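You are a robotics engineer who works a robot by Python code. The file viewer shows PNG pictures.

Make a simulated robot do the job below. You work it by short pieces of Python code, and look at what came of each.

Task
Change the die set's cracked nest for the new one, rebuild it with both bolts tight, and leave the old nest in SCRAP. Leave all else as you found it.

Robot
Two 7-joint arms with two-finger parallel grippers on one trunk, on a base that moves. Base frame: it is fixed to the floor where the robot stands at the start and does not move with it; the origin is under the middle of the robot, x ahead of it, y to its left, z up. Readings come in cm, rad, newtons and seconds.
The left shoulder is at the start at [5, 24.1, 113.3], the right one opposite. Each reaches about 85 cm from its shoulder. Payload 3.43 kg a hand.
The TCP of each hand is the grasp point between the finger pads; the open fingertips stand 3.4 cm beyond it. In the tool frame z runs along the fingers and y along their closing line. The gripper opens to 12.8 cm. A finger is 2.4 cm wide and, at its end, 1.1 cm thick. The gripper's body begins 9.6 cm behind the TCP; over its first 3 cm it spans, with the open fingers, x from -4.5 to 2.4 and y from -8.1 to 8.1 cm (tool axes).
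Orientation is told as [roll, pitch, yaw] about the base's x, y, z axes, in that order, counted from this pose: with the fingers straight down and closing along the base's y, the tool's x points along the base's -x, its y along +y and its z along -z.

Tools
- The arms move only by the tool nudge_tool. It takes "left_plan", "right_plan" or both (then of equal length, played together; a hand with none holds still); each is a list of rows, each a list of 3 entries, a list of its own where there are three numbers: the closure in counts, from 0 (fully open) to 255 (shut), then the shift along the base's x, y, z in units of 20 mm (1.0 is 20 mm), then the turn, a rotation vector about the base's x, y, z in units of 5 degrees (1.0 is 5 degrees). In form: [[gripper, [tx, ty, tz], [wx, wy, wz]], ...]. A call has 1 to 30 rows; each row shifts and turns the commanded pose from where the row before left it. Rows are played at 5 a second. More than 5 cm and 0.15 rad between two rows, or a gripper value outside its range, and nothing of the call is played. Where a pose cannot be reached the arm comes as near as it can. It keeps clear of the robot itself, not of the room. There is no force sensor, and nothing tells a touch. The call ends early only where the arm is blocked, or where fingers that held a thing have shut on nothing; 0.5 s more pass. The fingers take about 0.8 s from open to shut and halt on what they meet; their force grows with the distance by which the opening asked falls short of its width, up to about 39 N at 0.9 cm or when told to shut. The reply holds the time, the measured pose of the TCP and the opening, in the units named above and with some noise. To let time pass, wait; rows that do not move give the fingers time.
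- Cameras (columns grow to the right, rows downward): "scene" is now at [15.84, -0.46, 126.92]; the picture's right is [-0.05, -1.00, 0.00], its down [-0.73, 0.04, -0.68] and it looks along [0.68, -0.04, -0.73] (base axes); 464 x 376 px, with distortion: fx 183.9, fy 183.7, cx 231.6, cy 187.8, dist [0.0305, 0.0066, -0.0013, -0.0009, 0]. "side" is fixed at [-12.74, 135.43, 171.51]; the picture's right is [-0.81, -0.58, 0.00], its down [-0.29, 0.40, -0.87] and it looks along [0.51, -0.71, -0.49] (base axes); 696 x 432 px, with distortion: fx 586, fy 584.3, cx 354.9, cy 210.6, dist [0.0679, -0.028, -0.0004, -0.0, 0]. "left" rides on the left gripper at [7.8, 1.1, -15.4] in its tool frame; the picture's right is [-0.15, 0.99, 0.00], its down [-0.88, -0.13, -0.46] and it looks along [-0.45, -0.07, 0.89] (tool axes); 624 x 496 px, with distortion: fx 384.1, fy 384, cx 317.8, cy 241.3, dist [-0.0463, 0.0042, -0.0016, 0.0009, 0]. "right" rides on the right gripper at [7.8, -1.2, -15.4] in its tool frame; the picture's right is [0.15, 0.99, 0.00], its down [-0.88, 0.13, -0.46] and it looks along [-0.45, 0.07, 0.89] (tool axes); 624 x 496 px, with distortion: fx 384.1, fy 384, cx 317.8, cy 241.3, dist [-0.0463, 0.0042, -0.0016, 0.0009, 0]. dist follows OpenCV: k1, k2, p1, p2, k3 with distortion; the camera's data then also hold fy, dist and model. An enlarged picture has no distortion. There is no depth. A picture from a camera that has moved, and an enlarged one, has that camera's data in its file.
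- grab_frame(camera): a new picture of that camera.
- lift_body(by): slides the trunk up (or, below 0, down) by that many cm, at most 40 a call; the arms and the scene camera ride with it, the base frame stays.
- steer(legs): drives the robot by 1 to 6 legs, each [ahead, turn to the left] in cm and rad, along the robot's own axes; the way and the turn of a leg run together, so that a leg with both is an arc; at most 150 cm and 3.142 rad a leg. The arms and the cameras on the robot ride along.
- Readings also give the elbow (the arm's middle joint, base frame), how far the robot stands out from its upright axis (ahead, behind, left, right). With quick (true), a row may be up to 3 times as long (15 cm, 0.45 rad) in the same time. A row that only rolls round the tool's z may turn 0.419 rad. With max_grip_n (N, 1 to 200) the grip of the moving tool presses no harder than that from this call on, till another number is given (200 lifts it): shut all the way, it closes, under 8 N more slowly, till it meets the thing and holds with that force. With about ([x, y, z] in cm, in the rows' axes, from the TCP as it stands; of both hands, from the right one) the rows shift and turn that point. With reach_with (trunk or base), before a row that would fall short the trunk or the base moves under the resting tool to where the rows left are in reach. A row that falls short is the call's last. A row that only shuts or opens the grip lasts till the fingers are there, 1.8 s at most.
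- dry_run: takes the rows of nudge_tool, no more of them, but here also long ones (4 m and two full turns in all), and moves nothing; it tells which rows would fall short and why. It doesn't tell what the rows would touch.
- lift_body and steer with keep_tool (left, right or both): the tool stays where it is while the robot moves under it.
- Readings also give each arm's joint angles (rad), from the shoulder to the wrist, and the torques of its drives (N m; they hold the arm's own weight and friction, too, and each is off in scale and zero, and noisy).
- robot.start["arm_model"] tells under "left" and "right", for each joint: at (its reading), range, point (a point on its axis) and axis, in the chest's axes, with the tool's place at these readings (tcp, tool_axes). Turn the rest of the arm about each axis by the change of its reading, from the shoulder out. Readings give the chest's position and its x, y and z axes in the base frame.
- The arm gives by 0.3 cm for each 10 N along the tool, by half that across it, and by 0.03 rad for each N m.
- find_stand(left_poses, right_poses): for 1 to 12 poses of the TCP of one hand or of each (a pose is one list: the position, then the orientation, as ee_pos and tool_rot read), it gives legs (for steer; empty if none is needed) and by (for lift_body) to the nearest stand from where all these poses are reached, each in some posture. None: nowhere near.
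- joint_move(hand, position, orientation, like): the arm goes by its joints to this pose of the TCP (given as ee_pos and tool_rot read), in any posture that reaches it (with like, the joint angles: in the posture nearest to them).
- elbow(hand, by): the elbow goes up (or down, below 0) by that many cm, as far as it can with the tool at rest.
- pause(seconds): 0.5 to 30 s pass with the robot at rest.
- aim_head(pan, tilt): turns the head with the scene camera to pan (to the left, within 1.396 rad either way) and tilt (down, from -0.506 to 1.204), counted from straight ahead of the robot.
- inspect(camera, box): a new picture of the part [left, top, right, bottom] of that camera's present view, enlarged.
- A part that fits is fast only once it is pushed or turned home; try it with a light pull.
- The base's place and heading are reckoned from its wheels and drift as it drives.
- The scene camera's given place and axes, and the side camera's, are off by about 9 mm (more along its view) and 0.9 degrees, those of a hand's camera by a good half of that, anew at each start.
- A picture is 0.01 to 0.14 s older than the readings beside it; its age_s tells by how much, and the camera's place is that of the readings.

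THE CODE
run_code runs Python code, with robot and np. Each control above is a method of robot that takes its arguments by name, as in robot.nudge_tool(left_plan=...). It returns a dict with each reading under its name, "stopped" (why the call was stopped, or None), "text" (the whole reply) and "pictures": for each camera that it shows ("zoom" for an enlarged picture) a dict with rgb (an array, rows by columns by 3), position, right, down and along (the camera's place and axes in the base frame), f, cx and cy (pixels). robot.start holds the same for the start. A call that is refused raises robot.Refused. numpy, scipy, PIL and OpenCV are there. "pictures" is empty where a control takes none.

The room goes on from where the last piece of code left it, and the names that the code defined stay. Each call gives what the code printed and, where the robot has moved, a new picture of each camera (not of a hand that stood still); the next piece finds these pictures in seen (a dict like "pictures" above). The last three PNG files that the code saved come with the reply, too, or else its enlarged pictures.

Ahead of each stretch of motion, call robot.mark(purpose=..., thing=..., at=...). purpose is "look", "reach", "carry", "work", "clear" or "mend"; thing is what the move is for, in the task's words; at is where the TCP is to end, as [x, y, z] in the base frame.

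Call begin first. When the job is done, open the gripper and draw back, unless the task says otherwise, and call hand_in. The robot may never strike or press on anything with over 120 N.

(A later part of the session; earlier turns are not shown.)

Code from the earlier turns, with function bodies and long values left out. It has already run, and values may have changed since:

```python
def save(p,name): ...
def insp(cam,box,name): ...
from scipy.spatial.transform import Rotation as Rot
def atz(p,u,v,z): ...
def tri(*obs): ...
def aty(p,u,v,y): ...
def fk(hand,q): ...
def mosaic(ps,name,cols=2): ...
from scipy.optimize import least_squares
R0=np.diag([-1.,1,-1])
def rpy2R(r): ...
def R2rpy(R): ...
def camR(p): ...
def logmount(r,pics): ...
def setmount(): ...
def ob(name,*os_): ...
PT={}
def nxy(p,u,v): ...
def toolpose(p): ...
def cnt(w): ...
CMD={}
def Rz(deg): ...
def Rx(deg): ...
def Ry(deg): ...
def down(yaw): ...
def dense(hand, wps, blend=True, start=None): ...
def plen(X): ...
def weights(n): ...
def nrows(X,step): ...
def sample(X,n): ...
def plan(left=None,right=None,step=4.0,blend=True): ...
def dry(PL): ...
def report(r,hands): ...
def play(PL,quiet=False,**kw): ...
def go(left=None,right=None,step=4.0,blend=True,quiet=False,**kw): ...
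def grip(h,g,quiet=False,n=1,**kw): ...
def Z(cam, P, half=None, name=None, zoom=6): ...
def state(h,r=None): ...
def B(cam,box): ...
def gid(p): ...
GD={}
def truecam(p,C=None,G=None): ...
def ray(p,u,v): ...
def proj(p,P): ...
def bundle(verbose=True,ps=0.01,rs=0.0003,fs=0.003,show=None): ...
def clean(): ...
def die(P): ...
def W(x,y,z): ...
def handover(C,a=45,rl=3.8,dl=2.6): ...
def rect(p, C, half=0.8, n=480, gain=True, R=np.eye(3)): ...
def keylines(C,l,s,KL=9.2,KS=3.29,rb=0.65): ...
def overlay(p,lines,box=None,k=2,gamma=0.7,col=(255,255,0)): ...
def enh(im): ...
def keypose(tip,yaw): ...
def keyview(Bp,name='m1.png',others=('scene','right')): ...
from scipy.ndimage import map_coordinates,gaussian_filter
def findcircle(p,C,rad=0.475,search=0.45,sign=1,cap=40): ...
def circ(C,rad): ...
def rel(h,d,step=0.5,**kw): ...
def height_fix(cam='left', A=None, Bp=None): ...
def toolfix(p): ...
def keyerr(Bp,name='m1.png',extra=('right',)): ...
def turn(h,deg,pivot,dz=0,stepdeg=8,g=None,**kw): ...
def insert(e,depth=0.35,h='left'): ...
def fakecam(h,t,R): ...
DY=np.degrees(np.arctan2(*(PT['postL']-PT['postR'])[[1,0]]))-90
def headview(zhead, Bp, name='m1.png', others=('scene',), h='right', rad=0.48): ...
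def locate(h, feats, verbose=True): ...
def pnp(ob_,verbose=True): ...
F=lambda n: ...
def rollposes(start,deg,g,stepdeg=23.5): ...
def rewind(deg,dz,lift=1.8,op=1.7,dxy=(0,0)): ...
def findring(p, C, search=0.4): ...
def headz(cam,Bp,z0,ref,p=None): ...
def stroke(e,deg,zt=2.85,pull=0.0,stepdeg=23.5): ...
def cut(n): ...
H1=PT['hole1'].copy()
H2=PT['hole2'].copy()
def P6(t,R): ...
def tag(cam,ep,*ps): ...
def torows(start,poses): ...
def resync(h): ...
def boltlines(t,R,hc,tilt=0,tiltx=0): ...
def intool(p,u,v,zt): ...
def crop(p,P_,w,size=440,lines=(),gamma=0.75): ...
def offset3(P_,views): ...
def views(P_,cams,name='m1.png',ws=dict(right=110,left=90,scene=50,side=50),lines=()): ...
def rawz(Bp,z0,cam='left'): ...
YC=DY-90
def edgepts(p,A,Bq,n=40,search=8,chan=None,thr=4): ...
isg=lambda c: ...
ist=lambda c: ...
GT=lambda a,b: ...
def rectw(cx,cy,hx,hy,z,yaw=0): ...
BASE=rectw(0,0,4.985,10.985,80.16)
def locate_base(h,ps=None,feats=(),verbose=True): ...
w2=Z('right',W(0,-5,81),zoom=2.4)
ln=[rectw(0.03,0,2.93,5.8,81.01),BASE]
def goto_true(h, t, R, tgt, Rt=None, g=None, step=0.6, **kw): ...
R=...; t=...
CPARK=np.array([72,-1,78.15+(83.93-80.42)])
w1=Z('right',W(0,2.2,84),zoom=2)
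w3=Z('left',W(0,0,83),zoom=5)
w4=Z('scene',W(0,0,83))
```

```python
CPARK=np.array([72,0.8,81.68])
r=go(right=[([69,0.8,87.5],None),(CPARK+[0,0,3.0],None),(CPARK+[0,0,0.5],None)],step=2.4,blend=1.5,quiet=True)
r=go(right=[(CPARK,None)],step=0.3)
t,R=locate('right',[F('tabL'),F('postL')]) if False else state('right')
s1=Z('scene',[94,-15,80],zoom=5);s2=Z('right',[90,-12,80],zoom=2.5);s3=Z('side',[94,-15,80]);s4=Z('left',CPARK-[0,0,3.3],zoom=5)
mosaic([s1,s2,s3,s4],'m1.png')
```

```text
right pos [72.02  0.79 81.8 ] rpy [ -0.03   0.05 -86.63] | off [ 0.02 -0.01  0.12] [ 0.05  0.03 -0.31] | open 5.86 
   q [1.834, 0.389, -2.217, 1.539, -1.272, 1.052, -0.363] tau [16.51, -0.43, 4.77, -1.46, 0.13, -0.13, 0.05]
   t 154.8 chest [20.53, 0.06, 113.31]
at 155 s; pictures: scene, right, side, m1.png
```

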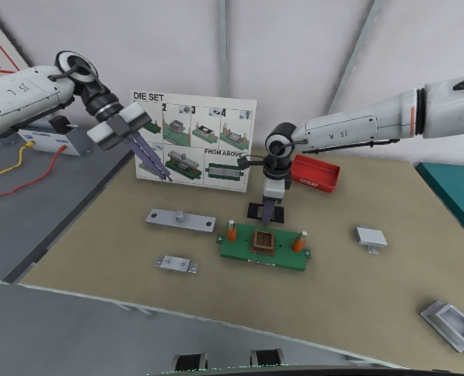

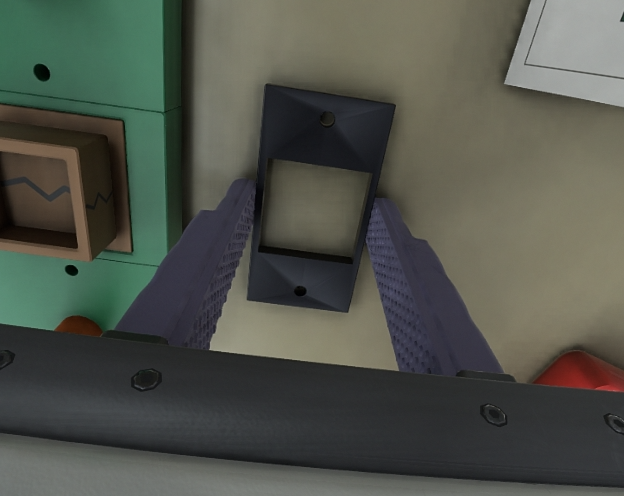

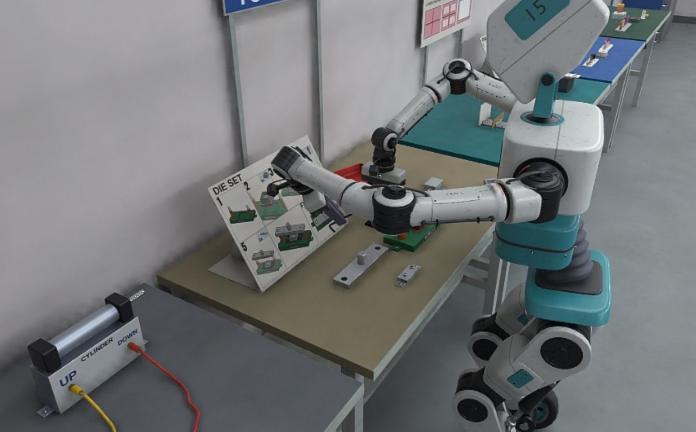

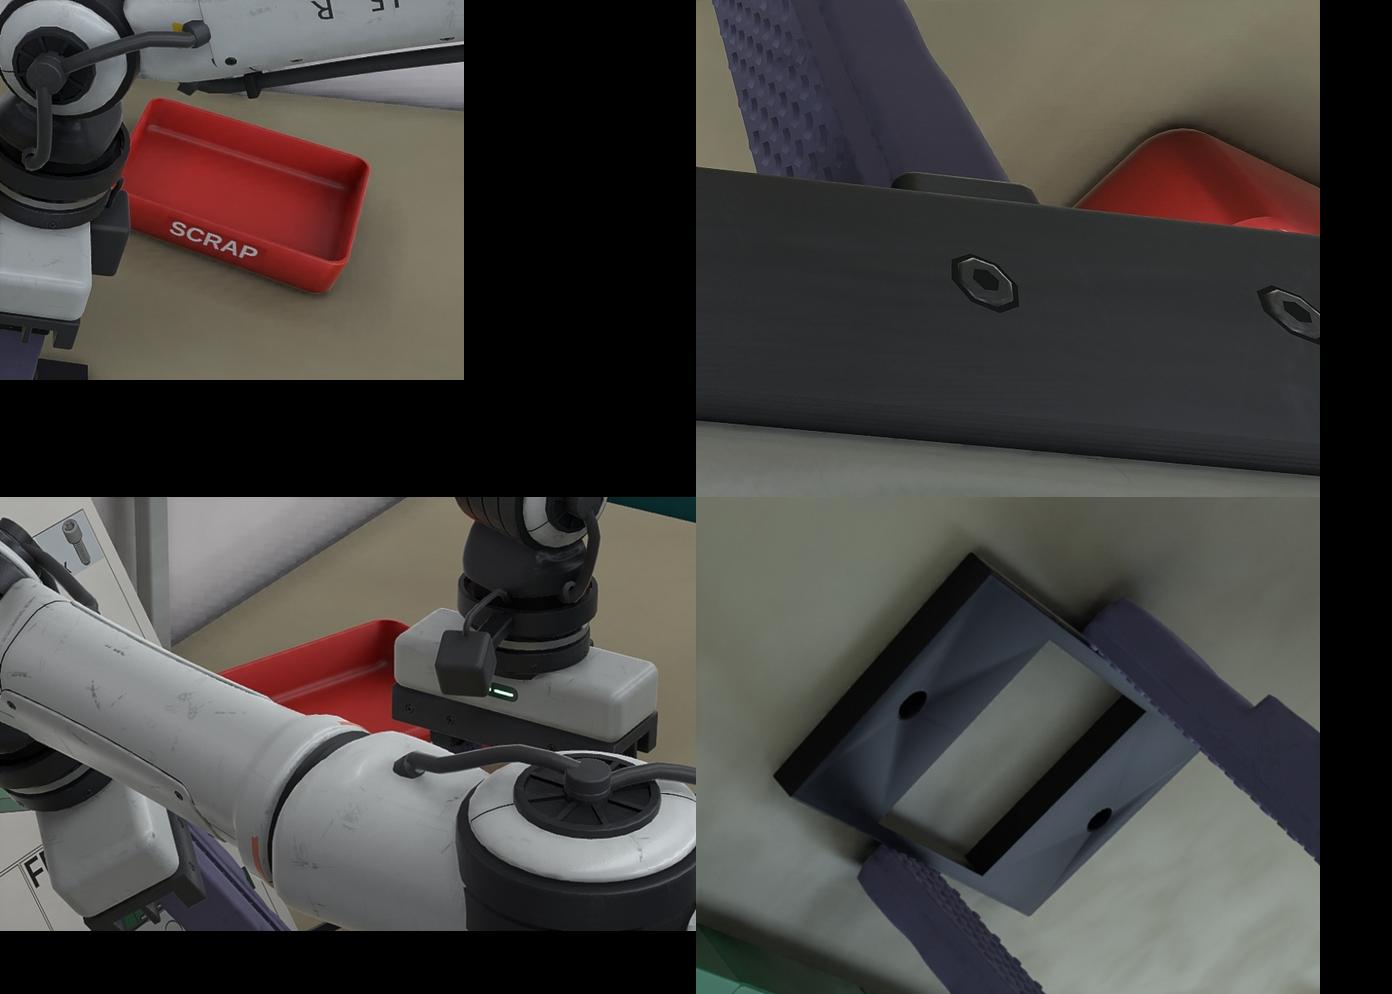

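```python
cr,_=tri((s1,366,163),(s3,388,123));print(cr,_)
zr=cr[2]; bl=atz(s1,157,100,zr);fr=atz(s1,343,262,zr);print(bl,fr,(bl+fr)/2,np.degrees(np.arctan2(*(bl-cr)[[1,0]]))-90,np.linalg.norm(bl-cr),np.linalg.norm(fr-cr),atz(s2,488,129,78.2))
SCR=(bl+fr)/2
clamp_in_hand=[B('right',[225,70,433,235]),B('right',[210,160,418,325])]
robot.mark(purpose='clear',thing='clamp plate on the table',at=(CPARK+[0,0,6]).tolist())
r=grip('right',cnt(7.2),quiet=True)
clamp_down=[B('right',[225,70,433,235]),B('right',[210,160,418,325])]
RN=Rz(DY)@Ry(-12)@R0; NG=W(0,0,81.05)-RN[:,2]*3.4
robot.mark(purpose='reach',thing='cracked nest',at=NG.tolist())
PL=plan(right=[(CPARK+[0,0,5.5],None),([66,0.6,89],Rz(-40)@Ry(-6)@R0),(NG+[0,0,3.6],RN,cnt(6.6)),(NG,None)],step=4,blend=1.2)
r=dry(PL)
if 'every row' in r['text']:
    r=play(PL)
    mosaic([Z('right',W(0,0,82),zoom=2),Z('left',W(0,0,82),zoom=5),Z('scene',W(0,0,82))],'m1.png')
```

```text
[ 97.45 -24.28  81.58] [0.05, 0.05]
[101.7261  -8.882   81.58  ] [ 85.9991 -21.1301  81.58  ] [ 93.8626 -15.006   81.58  ] -15.520170716549643 15.980764030367709 11.87627331324805 [90.7503 -5.3452 78.2   ]
16 rows; every row is in reach
right pos [59.51  0.17 84.36] rpy [  0.3  -12.15   3.03] | off [ 0.03 -0.13 -0.02] [ 0.3  -0.13 -0.28] | open 6.75 
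   q [1.979, 0.4, -2.203, 2.182, -1.735, 1.056, -1.155] tau [12.29, -0.42, 3.66, -0.58, -0.29, 0.02, 0.03]
   t 159.1 chest [20.53, 0.07, 113.34]
at 159 s; pictures: scene, right, side, m1.png
```

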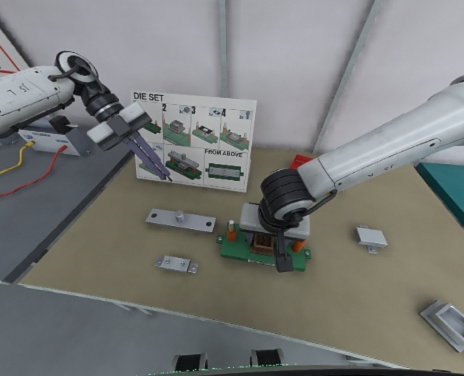

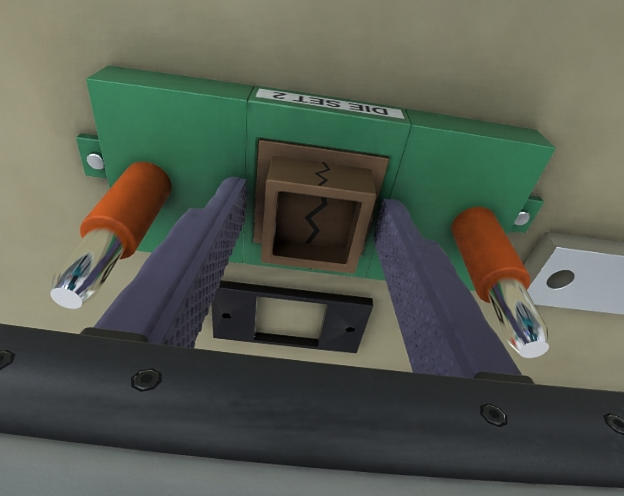

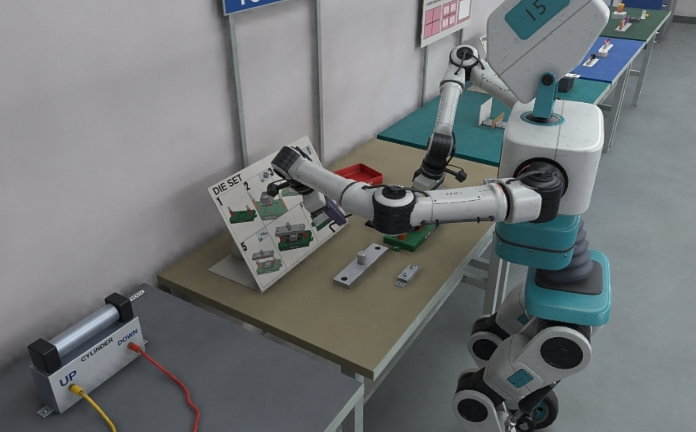

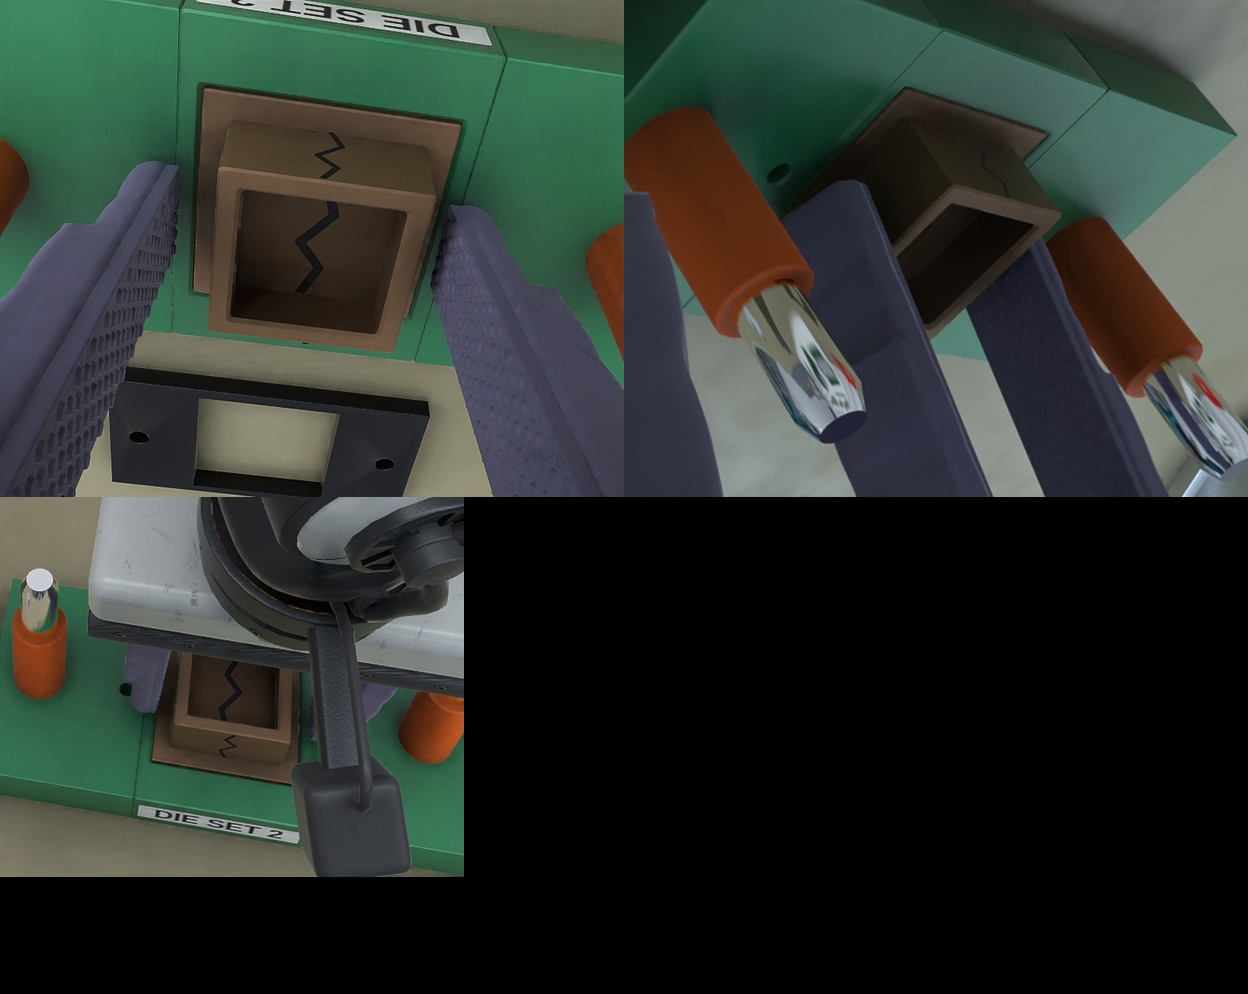

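```python
t,R=locate('right',[F('tabL'),F('tabR'),F('postL'),F('postR')]); print(die(t+R[:,2]*3.4))
o1=Z('right',W(0,0,82),zoom=2)
print('flange',[die(atz(o1,u,v,80.4)).round(2) for u,v in ((204,87),(462,125),(193,292))],'top',[die(atz(o1,u,v,82.8)).round(2) for u,v in ((218,166),(437,198),(207,330),(394,351))])
dd=W(0,0,81.05)-(t+R[:,2]*3.4); p1=CMD['right'][0]+[0,dd[1],0]
r=play({'right':[(p1,CMD['right'][1],cnt(6)),(p1,CMD['right'][1],255)]})
RS=Rz(-15.5)@Ry(-12)@R0; SG=np.array([93.2,-14.85,78.45+(81.05-79.62)])-RS[:,2]*3.4
robot.mark(purpose='carry',thing='cracked nest to SCRAP',at=SG.tolist())
r=rel('right',[0,0,2.2],step=0.7)
mosaic([Z('right',W(0,0,84),zoom=2),Z('left',W(0,0,82),zoom=5)],'m1.png')
PL=plan(right=[(CMD['right'][0]+[2,0,1.8],None),([72,-1,88.8],None),(SG+[-1,0,5.6],RS),(SG+[0,0,3],None),(SG+[0,0,0.5],None)],step=3.0,blend=1.5);dry(PL)
```

```text
fix [-0.107 -0.11  -0.033  0.002 -0.001  0.003] q [np.float64(0.34), np.float64(0.47), np.float64(0.44), np.float64(0.53)] res [ 0.4  0.7  2.2 -0.  -0.1 -1.6 -1.2  0.5]
[-0.0602 -0.1534 81.0188]
flange [array([-3.16, -3.09, 80.4 ]), array([-3.13,  3.24, 80.4 ]), array([ 3.25, -3.1 , 80.4 ])] top [array([-2.49, -2.42, 82.8 ]), array([-2.43,  2.53, 82.8 ]), array([ 2.45, -2.41, 82.8 ]), array([ 2.4 ,  2.55, 82.8 ])]
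right pos [59.4   0.32 84.34] rpy [  0.28 -12.28   3.04] | off [-0.08 -0.13 -0.03] [ 0.29 -0.26 -0.28] | open 4.98 
   q [1.977, 0.394, -2.199, 2.178, -1.733, 1.056, -1.154] tau [12.49, 0.03, 3.28, -0.69, -0.27, 0.14, 0.05]
   t 160.2 chest [20.52, 0.07, 113.34]
right pos [59.37  0.45 86.61] rpy [  0.17 -11.97   3.06] | off [-0.11 -0.    0.04] [ 0.17  0.04 -0.28] | open 4.98 
   q [2.021, 0.417, -2.161, 2.187, -1.658, 1.084, -1.201] tau [14.26, 0.26, 4.61, -1.21, -0.44, 0.29, 0.02]
   t 161.6 chest [20.55, 0.06, 113.34]
16 rows; every row is in reach
at 162 s; pictures: scene, right, side, m1.png
```

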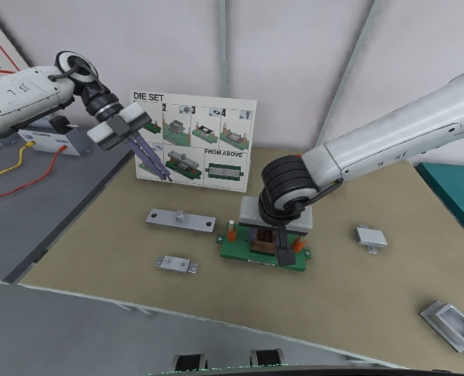

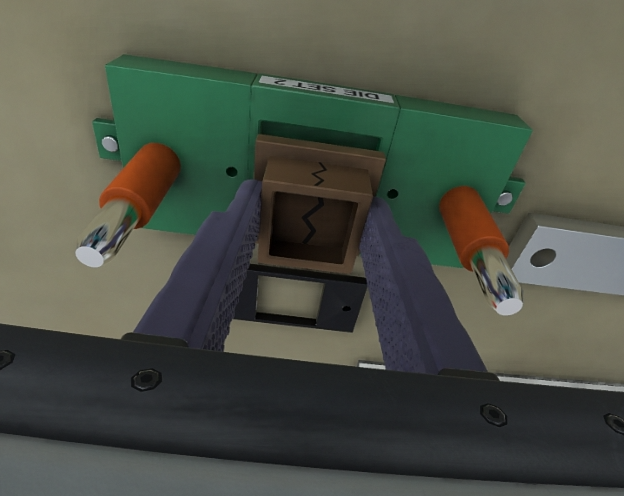

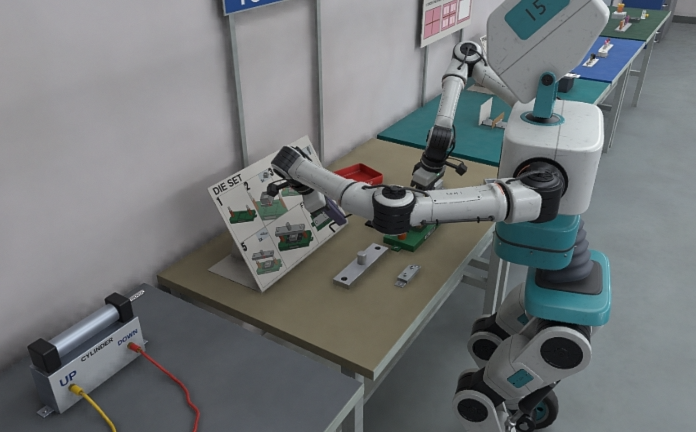

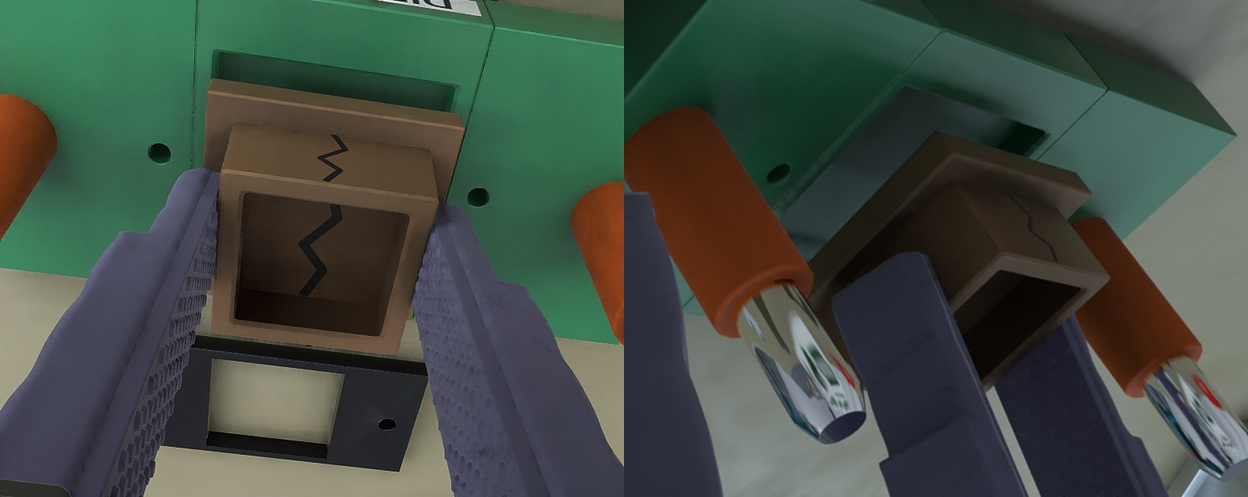

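```python
t,R=locate('right',[F('tabL'),F('tabR'),F('postL'),F('postR')]); o2=Z('right',W(0,0,84),zoom=2)
print('pocket front corners',[die(atz(o2,u,v,80.2)).round(2) for u,v in ((214,49),(460,86))],'holes',[die(findcircle(Z('right',W(0,y,80.22)),W(0,y,80.22),0.31,0.2,-1)[0]).round(3) for y in (4.7,-4.7)])
r=play(PL)
mosaic([Z('right',SG-[-0.7,0,3],zoom=2),Z('left',SG-[0,0,3],zoom=6),Z('scene',SG-[0,0,3]),Z('side',SG-[0,0,3])],'m1.png')
```

```text
fix [ 0.053 -0.235 -0.085  0.004  0.001  0.004] q [np.float64(0.43), np.float64(0.5), np.float64(0.53), np.float64(0.63)] res [ 1.4  0.3  0.9 -0.1 -0.8 -0.8 -0.6  0.6]
pocket front corners [array([-3.24, -3.19, 80.2 ]), array([-3.23,  3.44, 80.2 ])] holes [array([ 0.01 ,  4.697, 80.22 ]), array([ 0.016, -4.7  , 80.22 ])]
right pos [ 92.48 -14.64  83.69] rpy [  0.29 -12.09 -15.79] | off [-0.04  0.02 -0.02] [ 0.25 -0.16 -0.23] | open 4.98 
   q [1.693, 0.508, -2.149, 0.897, -1.318, 1.107, -2.238] tau [21.57, -0.67, 4.32, -3.01, -0.36, -0.36, -0.02]
   t 165.8 chest [20.7, 0.07, 113.21]
at 166 s; pictures: scene, right, side, m1.png
```

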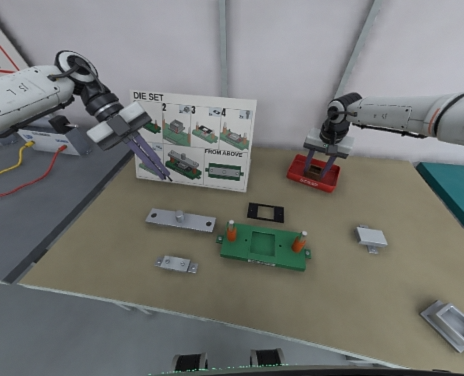

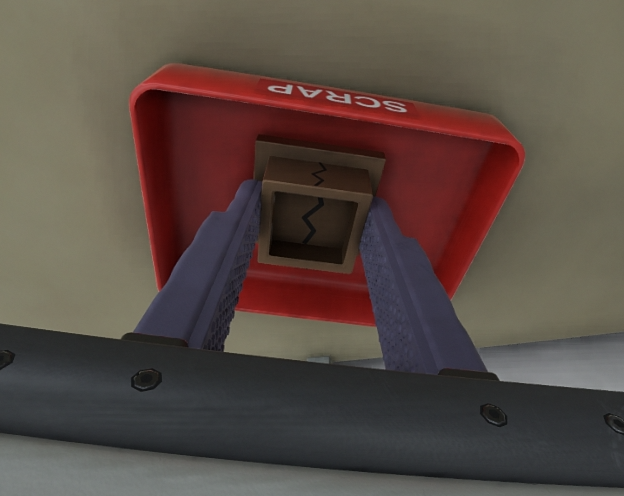

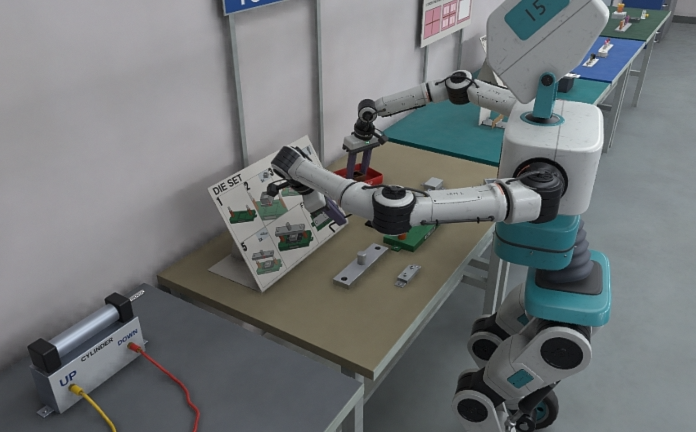

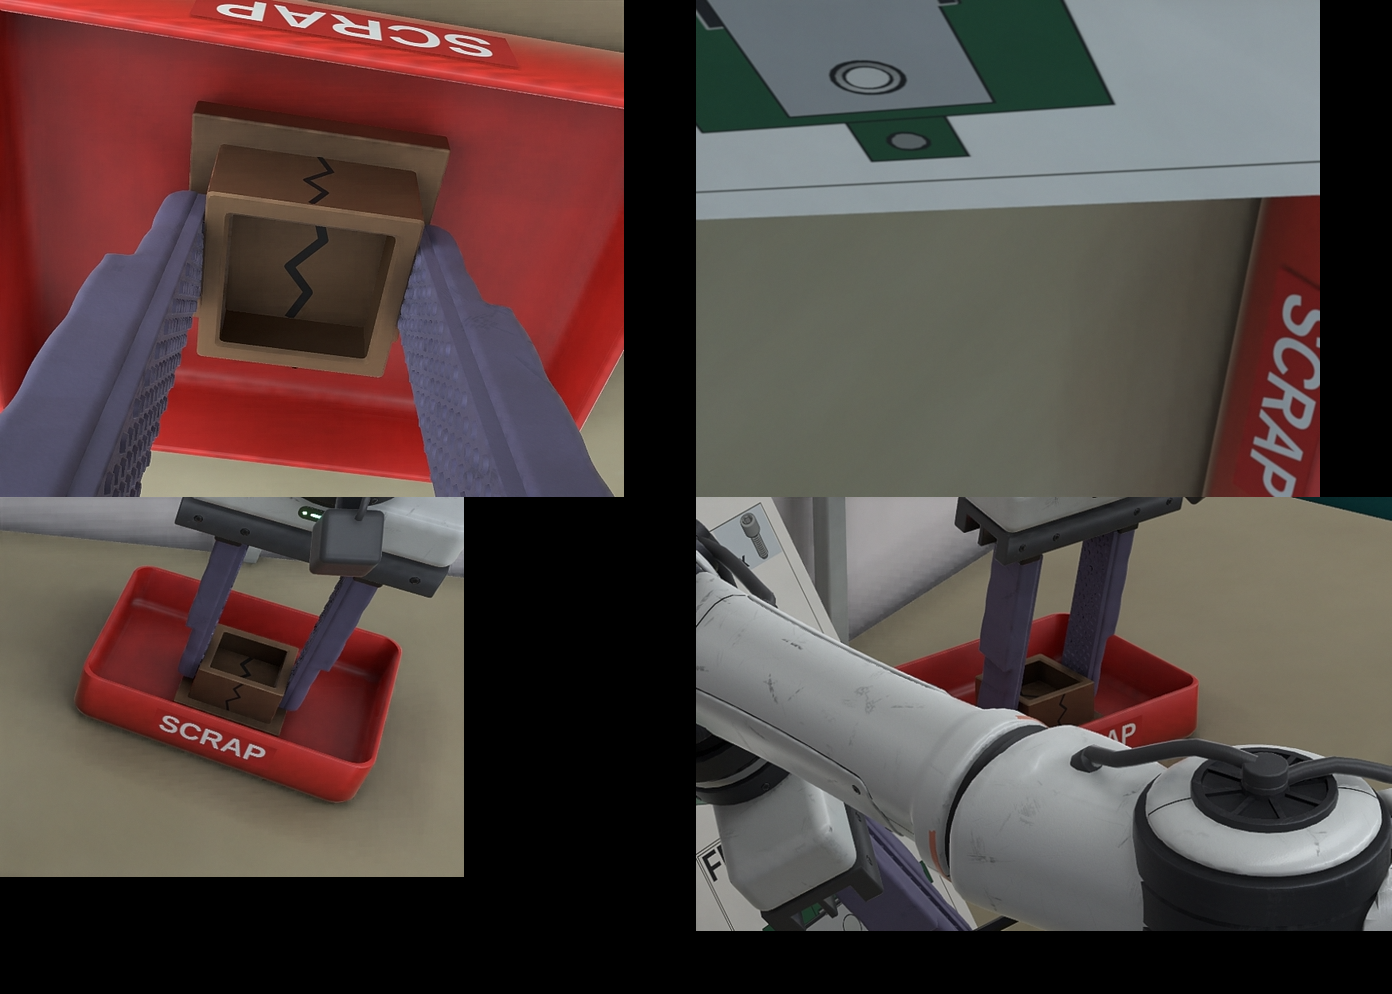

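```python
pk=[Z('scene',W(0,0,80)),Z('left',W(0,0,80))]
r=go(right=[(SG,None)],step=0.3,quiet=True)
robot.mark(purpose='clear',thing='cracked nest in SCRAP',at=(SG+[-1,0,6]).tolist())
r=grip('right',cnt(7),quiet=True)
NN=(PT['nfA']+PT['nfC']+PT['ntA']+PT['ntC'])/4; NY=np.degrees(np.arctan2(*(PT['nfC']-PT['nfA'])[[1,0]]))-45; print(NN,NY)
NNG=np.array([NN[0],NN[1],78.15+0.8+0.6+3.4])
robot.mark(purpose='reach',thing='new nest',at=NNG.tolist())
PL=plan(right=[(SG+[-1,0,6],None),([65,-32,90.5],down(-42)),(NNG+[0,0,6.5],down(NY),cnt(7.2)),(NNG+[0,0,3.2],None)],step=4.5,blend=2)
r=dry(PL)
if 'every row' in r['text']:
    r=play(PL)
    q1=Z('right',NN+[0,0,1],zoom=2.6)
    mosaic([q1,Z('scene',NN)]+pk,'m1.png')
```

```text
[ 52.5135 -38.803   80.154 ] -51.269687311077035
14 rows; every row is in reach
right pos [ 52.45 -38.75  86.1 ] rpy [  0.09   0.06 -51.45] | off [-0.06  0.05 -0.05] [ 0.11 -0.03 -0.18] | open 6.98 
   q [1.908, 2.162, -1.913, 2.361, -1.742, 1.658, -1.742] tau [-1.0, -4.5, 3.8, 1.09, -0.06, -0.03, 0.09]
   t 171.3 chest [20.65, 0.08, 113.21]
at 171 s; pictures: scene, right, side, m1.png
```

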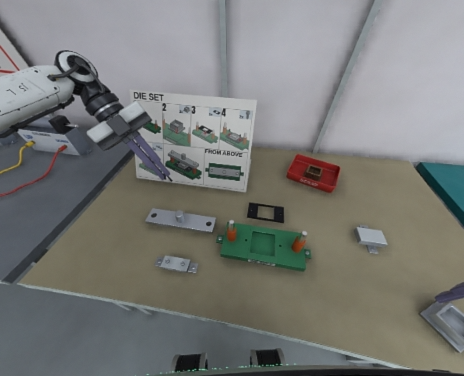

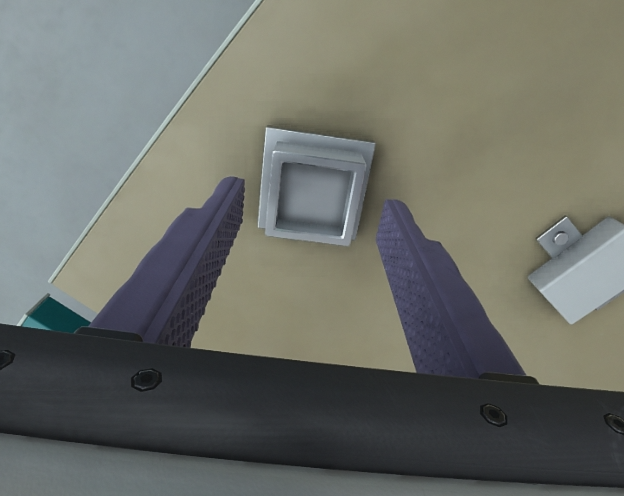

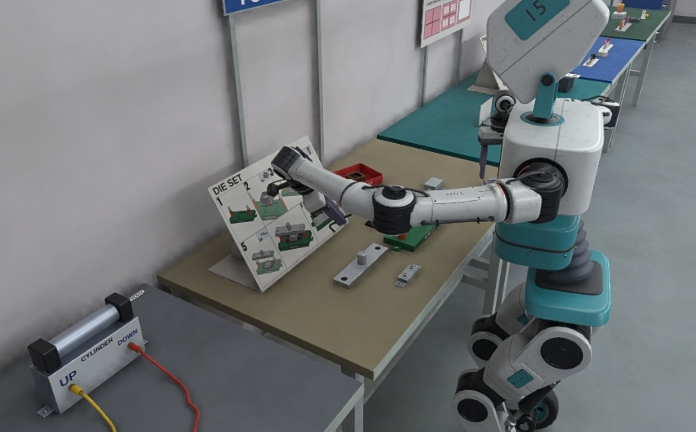

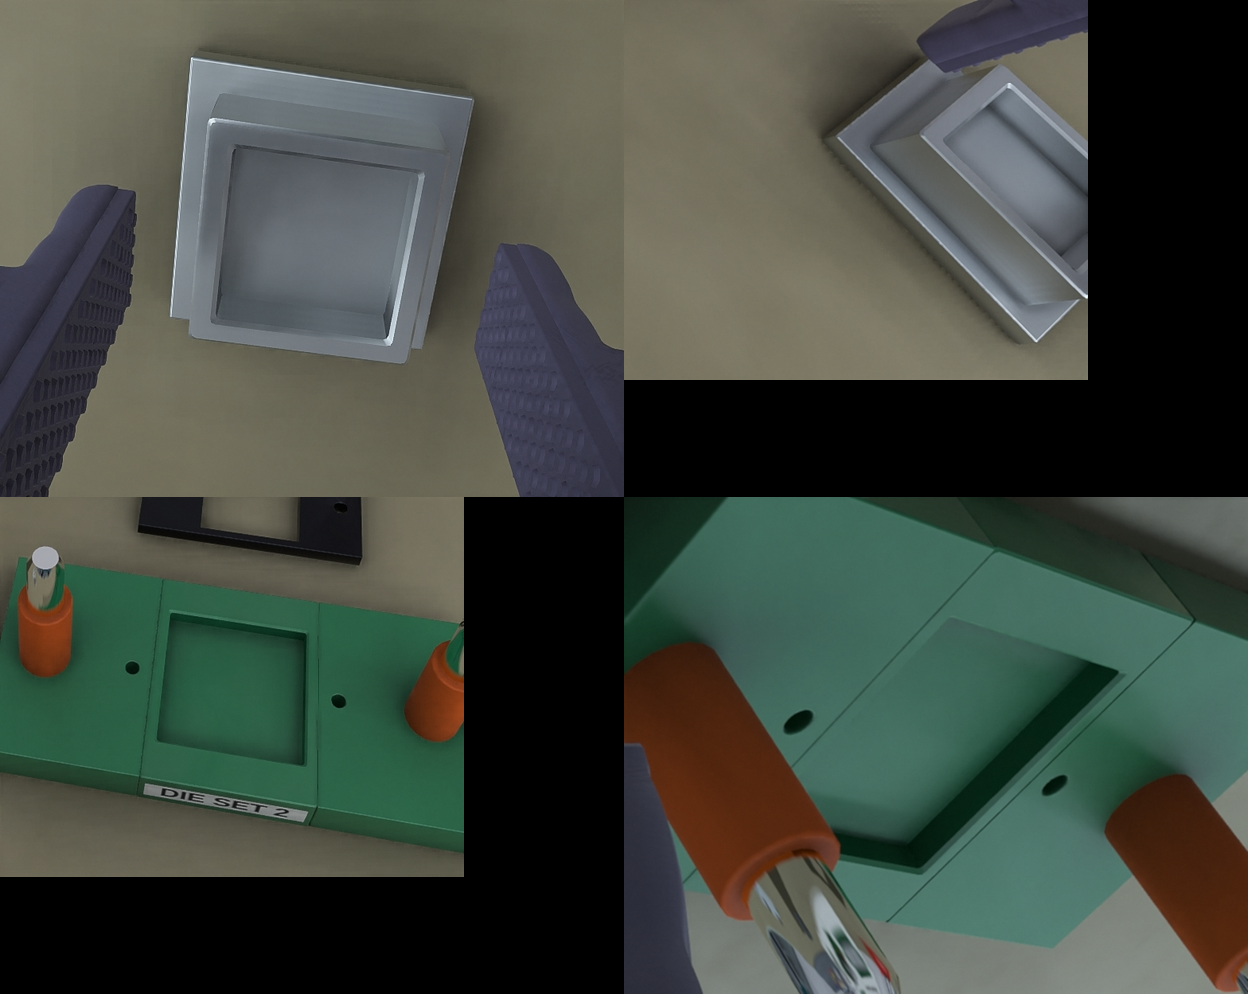

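```python
def fitrect(p,uvs,z):
    Pn=np.array([atz(p,u,v,z) for u,v in uvs]); c=Pn.mean(0)
    ed=np.roll(Pn,-1,0)-Pn; ang=np.degrees(np.arctan2(ed[:,1],ed[:,0]))
    return c,np.linalg.norm(ed,axis=1),ang
c,ln_,ang=fitrect(q1,[(191,57),(474,98),(422,349),(170,317)],78.98); print(c,ln_,ang)
t,R=toolfix(q1); ny=np.mean((ang-NY+45)%90-45)+NY
r=goto_true('right',t,R,[c[0],c[1],NNG[2]],down(ny),cnt(6.4),step=1.4,quiet=True)
r=grip('right',255)
q2=Z('right',NN+[0,0,1],zoom=2.4)
mosaic([q2,Z('scene',NN)],'m1.png')
```

```text
[ 52.4795 -38.714   78.98  ] [6.2846 6.2759 6.2942 6.2755] [  38.8792  -51.0537 -141.1248  128.8578]
right pos [ 52.45 -38.86  83.09] rpy [  0.03   0.06 -51.08] | off [-0.09 -0.1   0.1 ] [ 0.07  0.02 -0.15] | open 5.0 
   q [1.866, 2.149, -2.012, 2.339, -1.817, 1.546, -1.747] tau [-0.3, -2.8, 3.89, 1.36, -0.04, -0.19, -0.03]
   t 173.5 chest [20.65, 0.07, 113.21]
at 174 s; pictures: scene, right, side, m1.png
```

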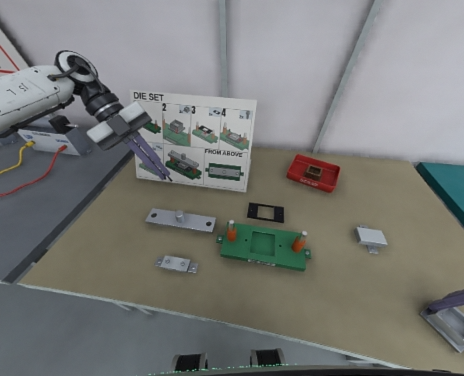

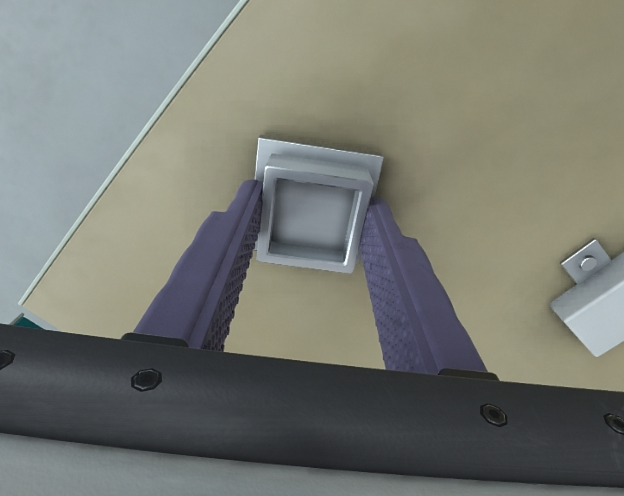

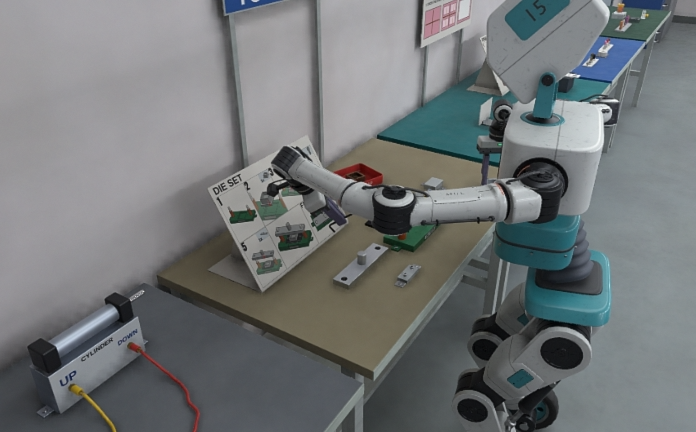

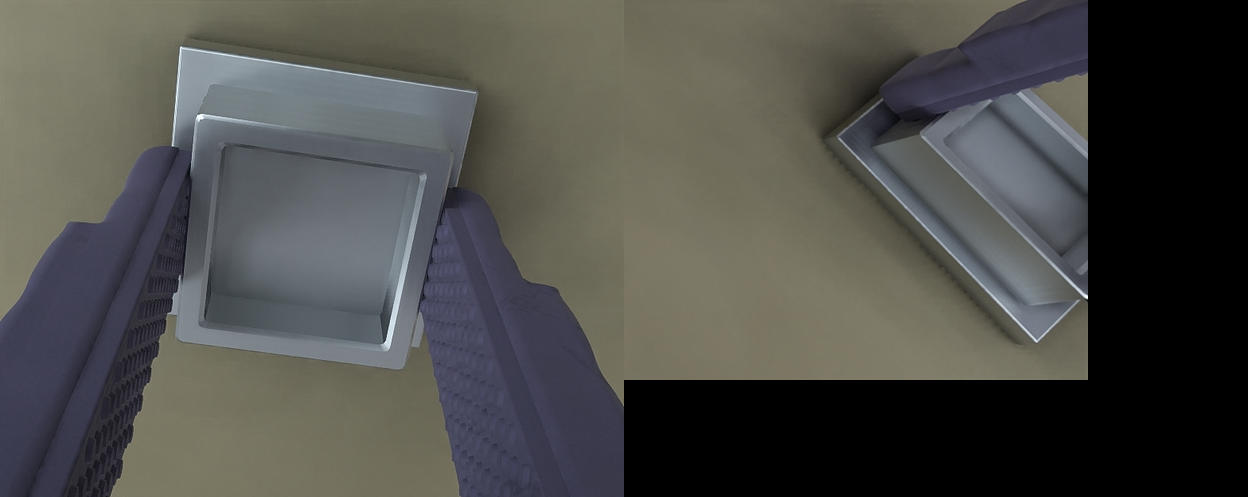

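```python
def nest_in_tool(p,uvs,zt):
    Pn=np.array([intool(p,u,v,zt) for u,v in uvs]); ed=np.roll(Pn,-1,0)-Pn
    print(Pn.mean(0),np.linalg.norm(ed,axis=1),np.degrees(np.arctan2(ed[:,1],ed[:,0]))); return Pn.mean(0)
NT=nest_in_tool(q2,[(181,46),(479,90),(419,347),(157,312)],4.08)
NP=W(0.01,0,79.62+4.9)
robot.mark(purpose='carry',thing='new nest into the pocket of the die set',at=NP.tolist())
p0=CMD['right'][0].copy()
PL=plan(right=[(p0+[0,0,3.5],None),([66,-21,87.5],down(-70)),([69,-6,87.5],down(-84)),(W(4,0,87.5),down(YC)),(NP+[0,0,2.8],None),(NP+[0,0,1.05],None)],step=3.0,blend=2.5)
r=dry(PL)
if 'every row' in r['text']:
    r=play(PL)
    TL=(W(0.01,4.7,80.22),0.31,-1);TR=(W(0.01,-4.7,80.22),0.31,-1)
    q3=Z('right',W(0,1,82),zoom=2.2)
    mosaic([q3,Z('left',W(0,0,81)),Z('scene',W(0,0,81))],'m1.png')
```

```text
[ 0.024  -0.0092  4.08  ] [6.2778 6.3099 6.3123 6.2674] [  89.9222 -179.6683  -89.6885    0.6487]
19 rows; every row is in reach
right pos [60.23  0.09 85.61] rpy [  0.21  -0.12 -86.73] | off [ 0.04 -0.25  0.04] [-0.11 -0.22 -0.11] | open 5.0 
   q [1.801, 0.541, -1.967, 2.018, -1.51, 1.241, 0.075] tau [14.73, -0.54, 5.87, -0.79, 0.2, -0.05, 0.0]
   t 177.7 chest [20.68, 0.08, 113.21]
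at 178 s; pictures: scene, right, side, m1.png
```

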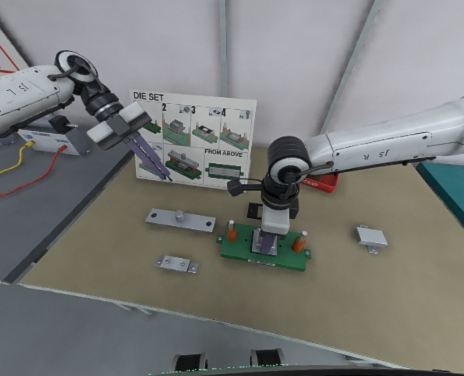

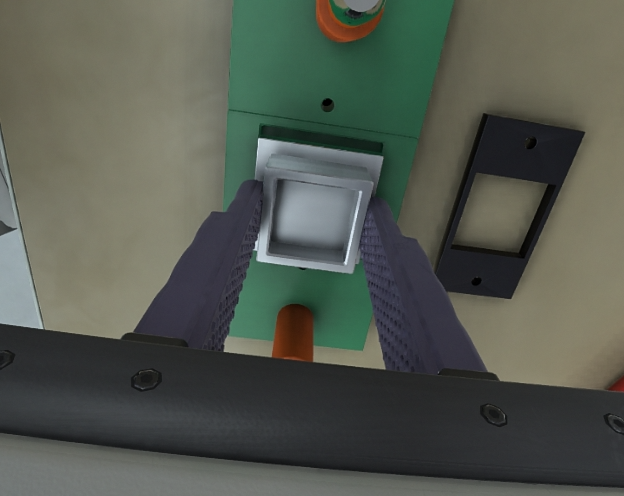

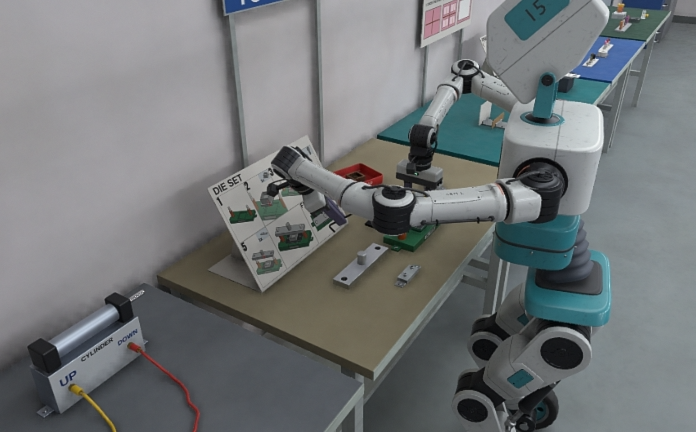

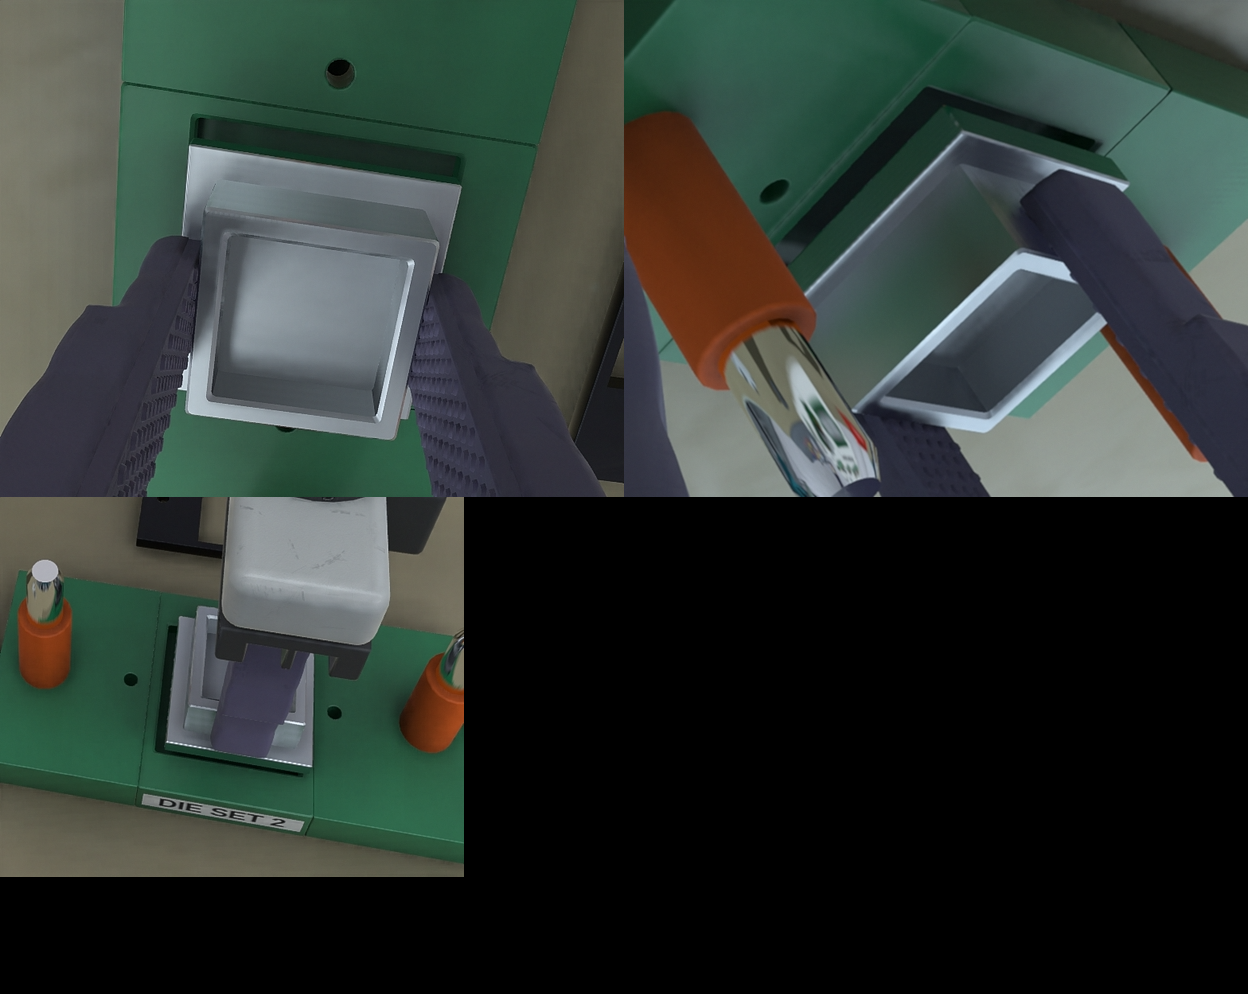

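```python
def masked(h,p,uv):
    x=(uv[0]-p['cx'])/p['f']*384+317.8; y=(uv[1]-p['cy'])/p['f']*384+241.3
    return y>((322+x*63/624) if h=='right' else (368-x*63/624))-5
def locate_base(h,feats=(),verbose=True,pts=()):
    ps=[B(h,b) for b in ([0,0,312,248],[312,0,624,248],[0,130,312,378],[312,130,624,378])]
    g=gid(ps[0]); GD.pop(g,None); x=np.zeros(6); ob_=list(pts)
    for P_,rad,sg in feats:
        p=Z(h,P_); uv=proj(p,P_)
        if not(40<uv[0]<584 and 40<uv[1]<456): continue
        c,q=max((findcircle(p,P_,rad,0.35,s_,15) for s_ in ((1,-1) if sg==0 else (sg,))),key=lambda a:a[1])
        if q>0.3: ob_.append((p,np.array(P_),proj(p,c),q))
    for search in ((0,) if ob_ else ())+(10,4):
        E=[] if not search else [(p,BASE[i]+s*(BASE[i+1]-BASE[i]),uv,nn,i) for p in ps for i in range(4) for s,uv,nn in edgepts(p,BASE[i],BASE[i+1],50 if i%2==0 else 24,search,GT) if not masked(h,p,uv)]
        def res(x):
            GD[g]=x
            return np.concatenate([[(proj(p,P_)-uv)@nn/1.5 for p,P_,uv,nn,i in E]]+[(proj(o[0],o[1])-o[2])/2.0 for o in ob_ for _ in range(5)]+[x[:3]/0.15,x[3:]/0.002])
        s=least_squares(res,x,x_scale=[.1]*3+[.002]*3,loss='cauchy' if search else 'linear',f_scale=1.0); x=s.x; rr=res(x)
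    if verbose: print('fix',x.round(3),'pts',np.bincount([e_[4] for e_ in E],minlength=4),'med',np.round(np.median(abs(rr[:len(E)]))*1.5,2),'feat',[(proj(o[0],o[1])-o[2]).round(1) for o in ob_])
    return toolfix(ps[0])
t,R=locate_base('right',[TL]); print('tool',die(t),np.degrees(R2rpy(R)),YC)
print('pocket rim',[die(atz(q3,u,v,80.22)).round(3) for u,v in ((191,113),(466,154))])
print('flange',[die(t+R@intool(q3,u,v,4.08)).round(3) for u,v in ((190,145),(462,185),(408,419))])
print('nest bottom centre',die(t+R@np.array([NT[0],NT[1],4.9])))
```

```text
fix [-0.096 -0.033 -0.206 -0.002 -0.001  0.002] pts [47 16 36  0] med 0.16 feat [array([-1.8, -0.3])]
tool [-0.0448 -0.3096 85.4212] [  0.2421  -0.2407 -86.6325] -86.62577126693418
pocket rim [array([-3.316,  3.318, 80.22 ]), array([ 3.295,  3.328, 80.22 ])]
flange [array([-3.157,  2.823, 81.315]), array([ 3.125,  2.834, 81.341]), array([ 3.104, -3.463, 81.368])]
nest bottom centre [-0.0334 -0.3062 80.5211]
at 178 s; pictures: 732_zoom.png, 733_zoom.png, 735_zoom.png
```

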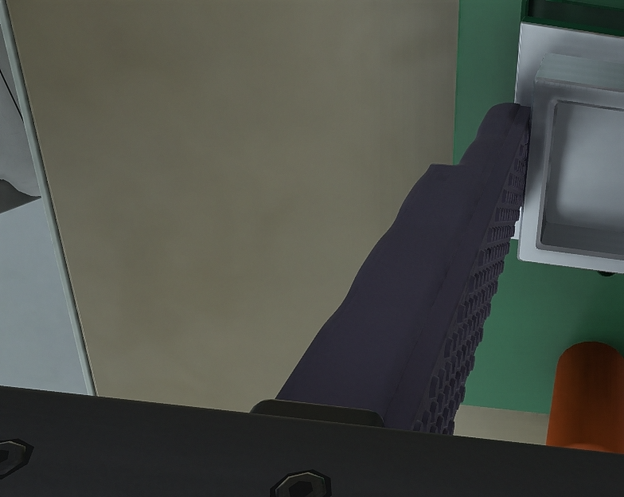

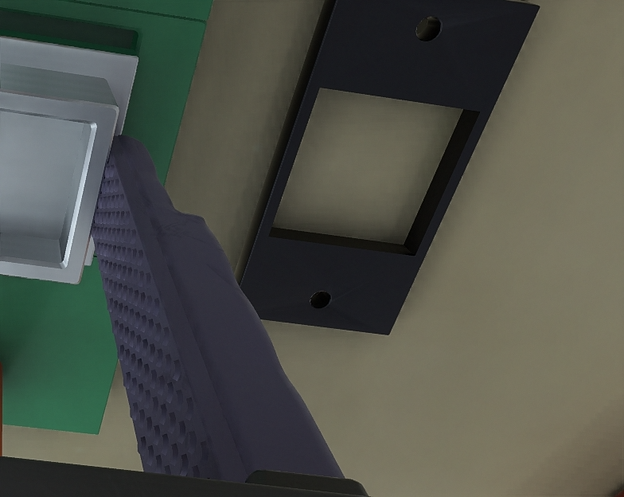

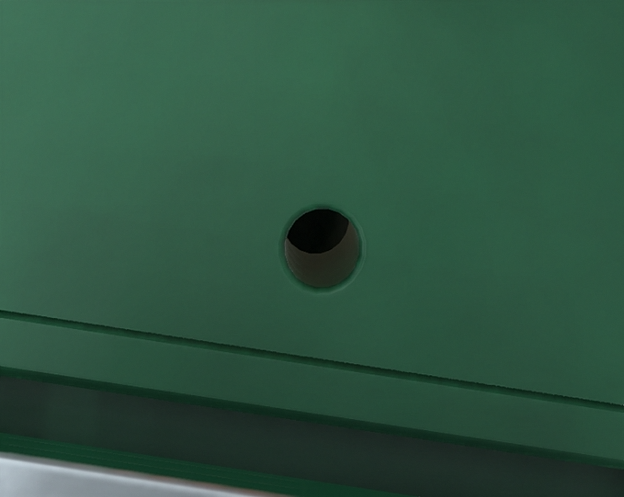

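```python
NB=np.array([NT[0],NT[1],4.9])
r=goto_true('right',t+R@NB,R,W(-0.005,0.0,80.4),step=0.3,quiet=True)
t,R=locate_base('right',[TL]); nb=t+R@NB; print('nest bottom',die(nb),np.degrees(R2rpy(R)))
e=W(-0.005,0,80.22)-nb
if np.hypot(*e[:2])<0.2:
    r=insert(e,0.62,'right')
    t,R=locate_base('right',[TL]); nb=t+R@NB; print('nest bottom',die(nb),np.degrees(R2rpy(R)))
mosaic([Z('right',W(0,1,82),zoom=2.2),Z('left',W(0,0,81)),Z('scene',W(0,0,81))],'m1.png')
```

```text
fix [ 0.027 -0.156 -0.111 -0.    -0.001  0.   ] pts [46  0 36  0] med 0.12 feat [array([-2.2, -0.1])]
nest bottom [ 0.0208  0.157  80.4827] [  0.2412  -0.1392 -86.5415]
right pos [60.1   0.53 84.45] rpy [  0.21  -0.11 -86.6 ] | off [-0.09  0.04 -0.12] [-0.1  -0.22  0.02] | open 5.0 
   q [1.778, 0.527, -1.976, 2.004, -1.532, 1.227, 0.08] tau [14.6, -0.07, 5.53, -0.19, -0.09, -0.04, 0.06]
   t 179.6 chest [20.68, 0.07, 113.21]
fix [ 0.011 -0.158 -0.039 -0.    -0.001  0.002] pts [46  0 36  0] med 0.14 feat [array([-2.1, -0.1])]
nest bottom [-0.0258  0.0424 79.5137] [  0.2781  -0.1308 -86.5071]
at 180 s; pictures: scene, right, side, m1.png
```

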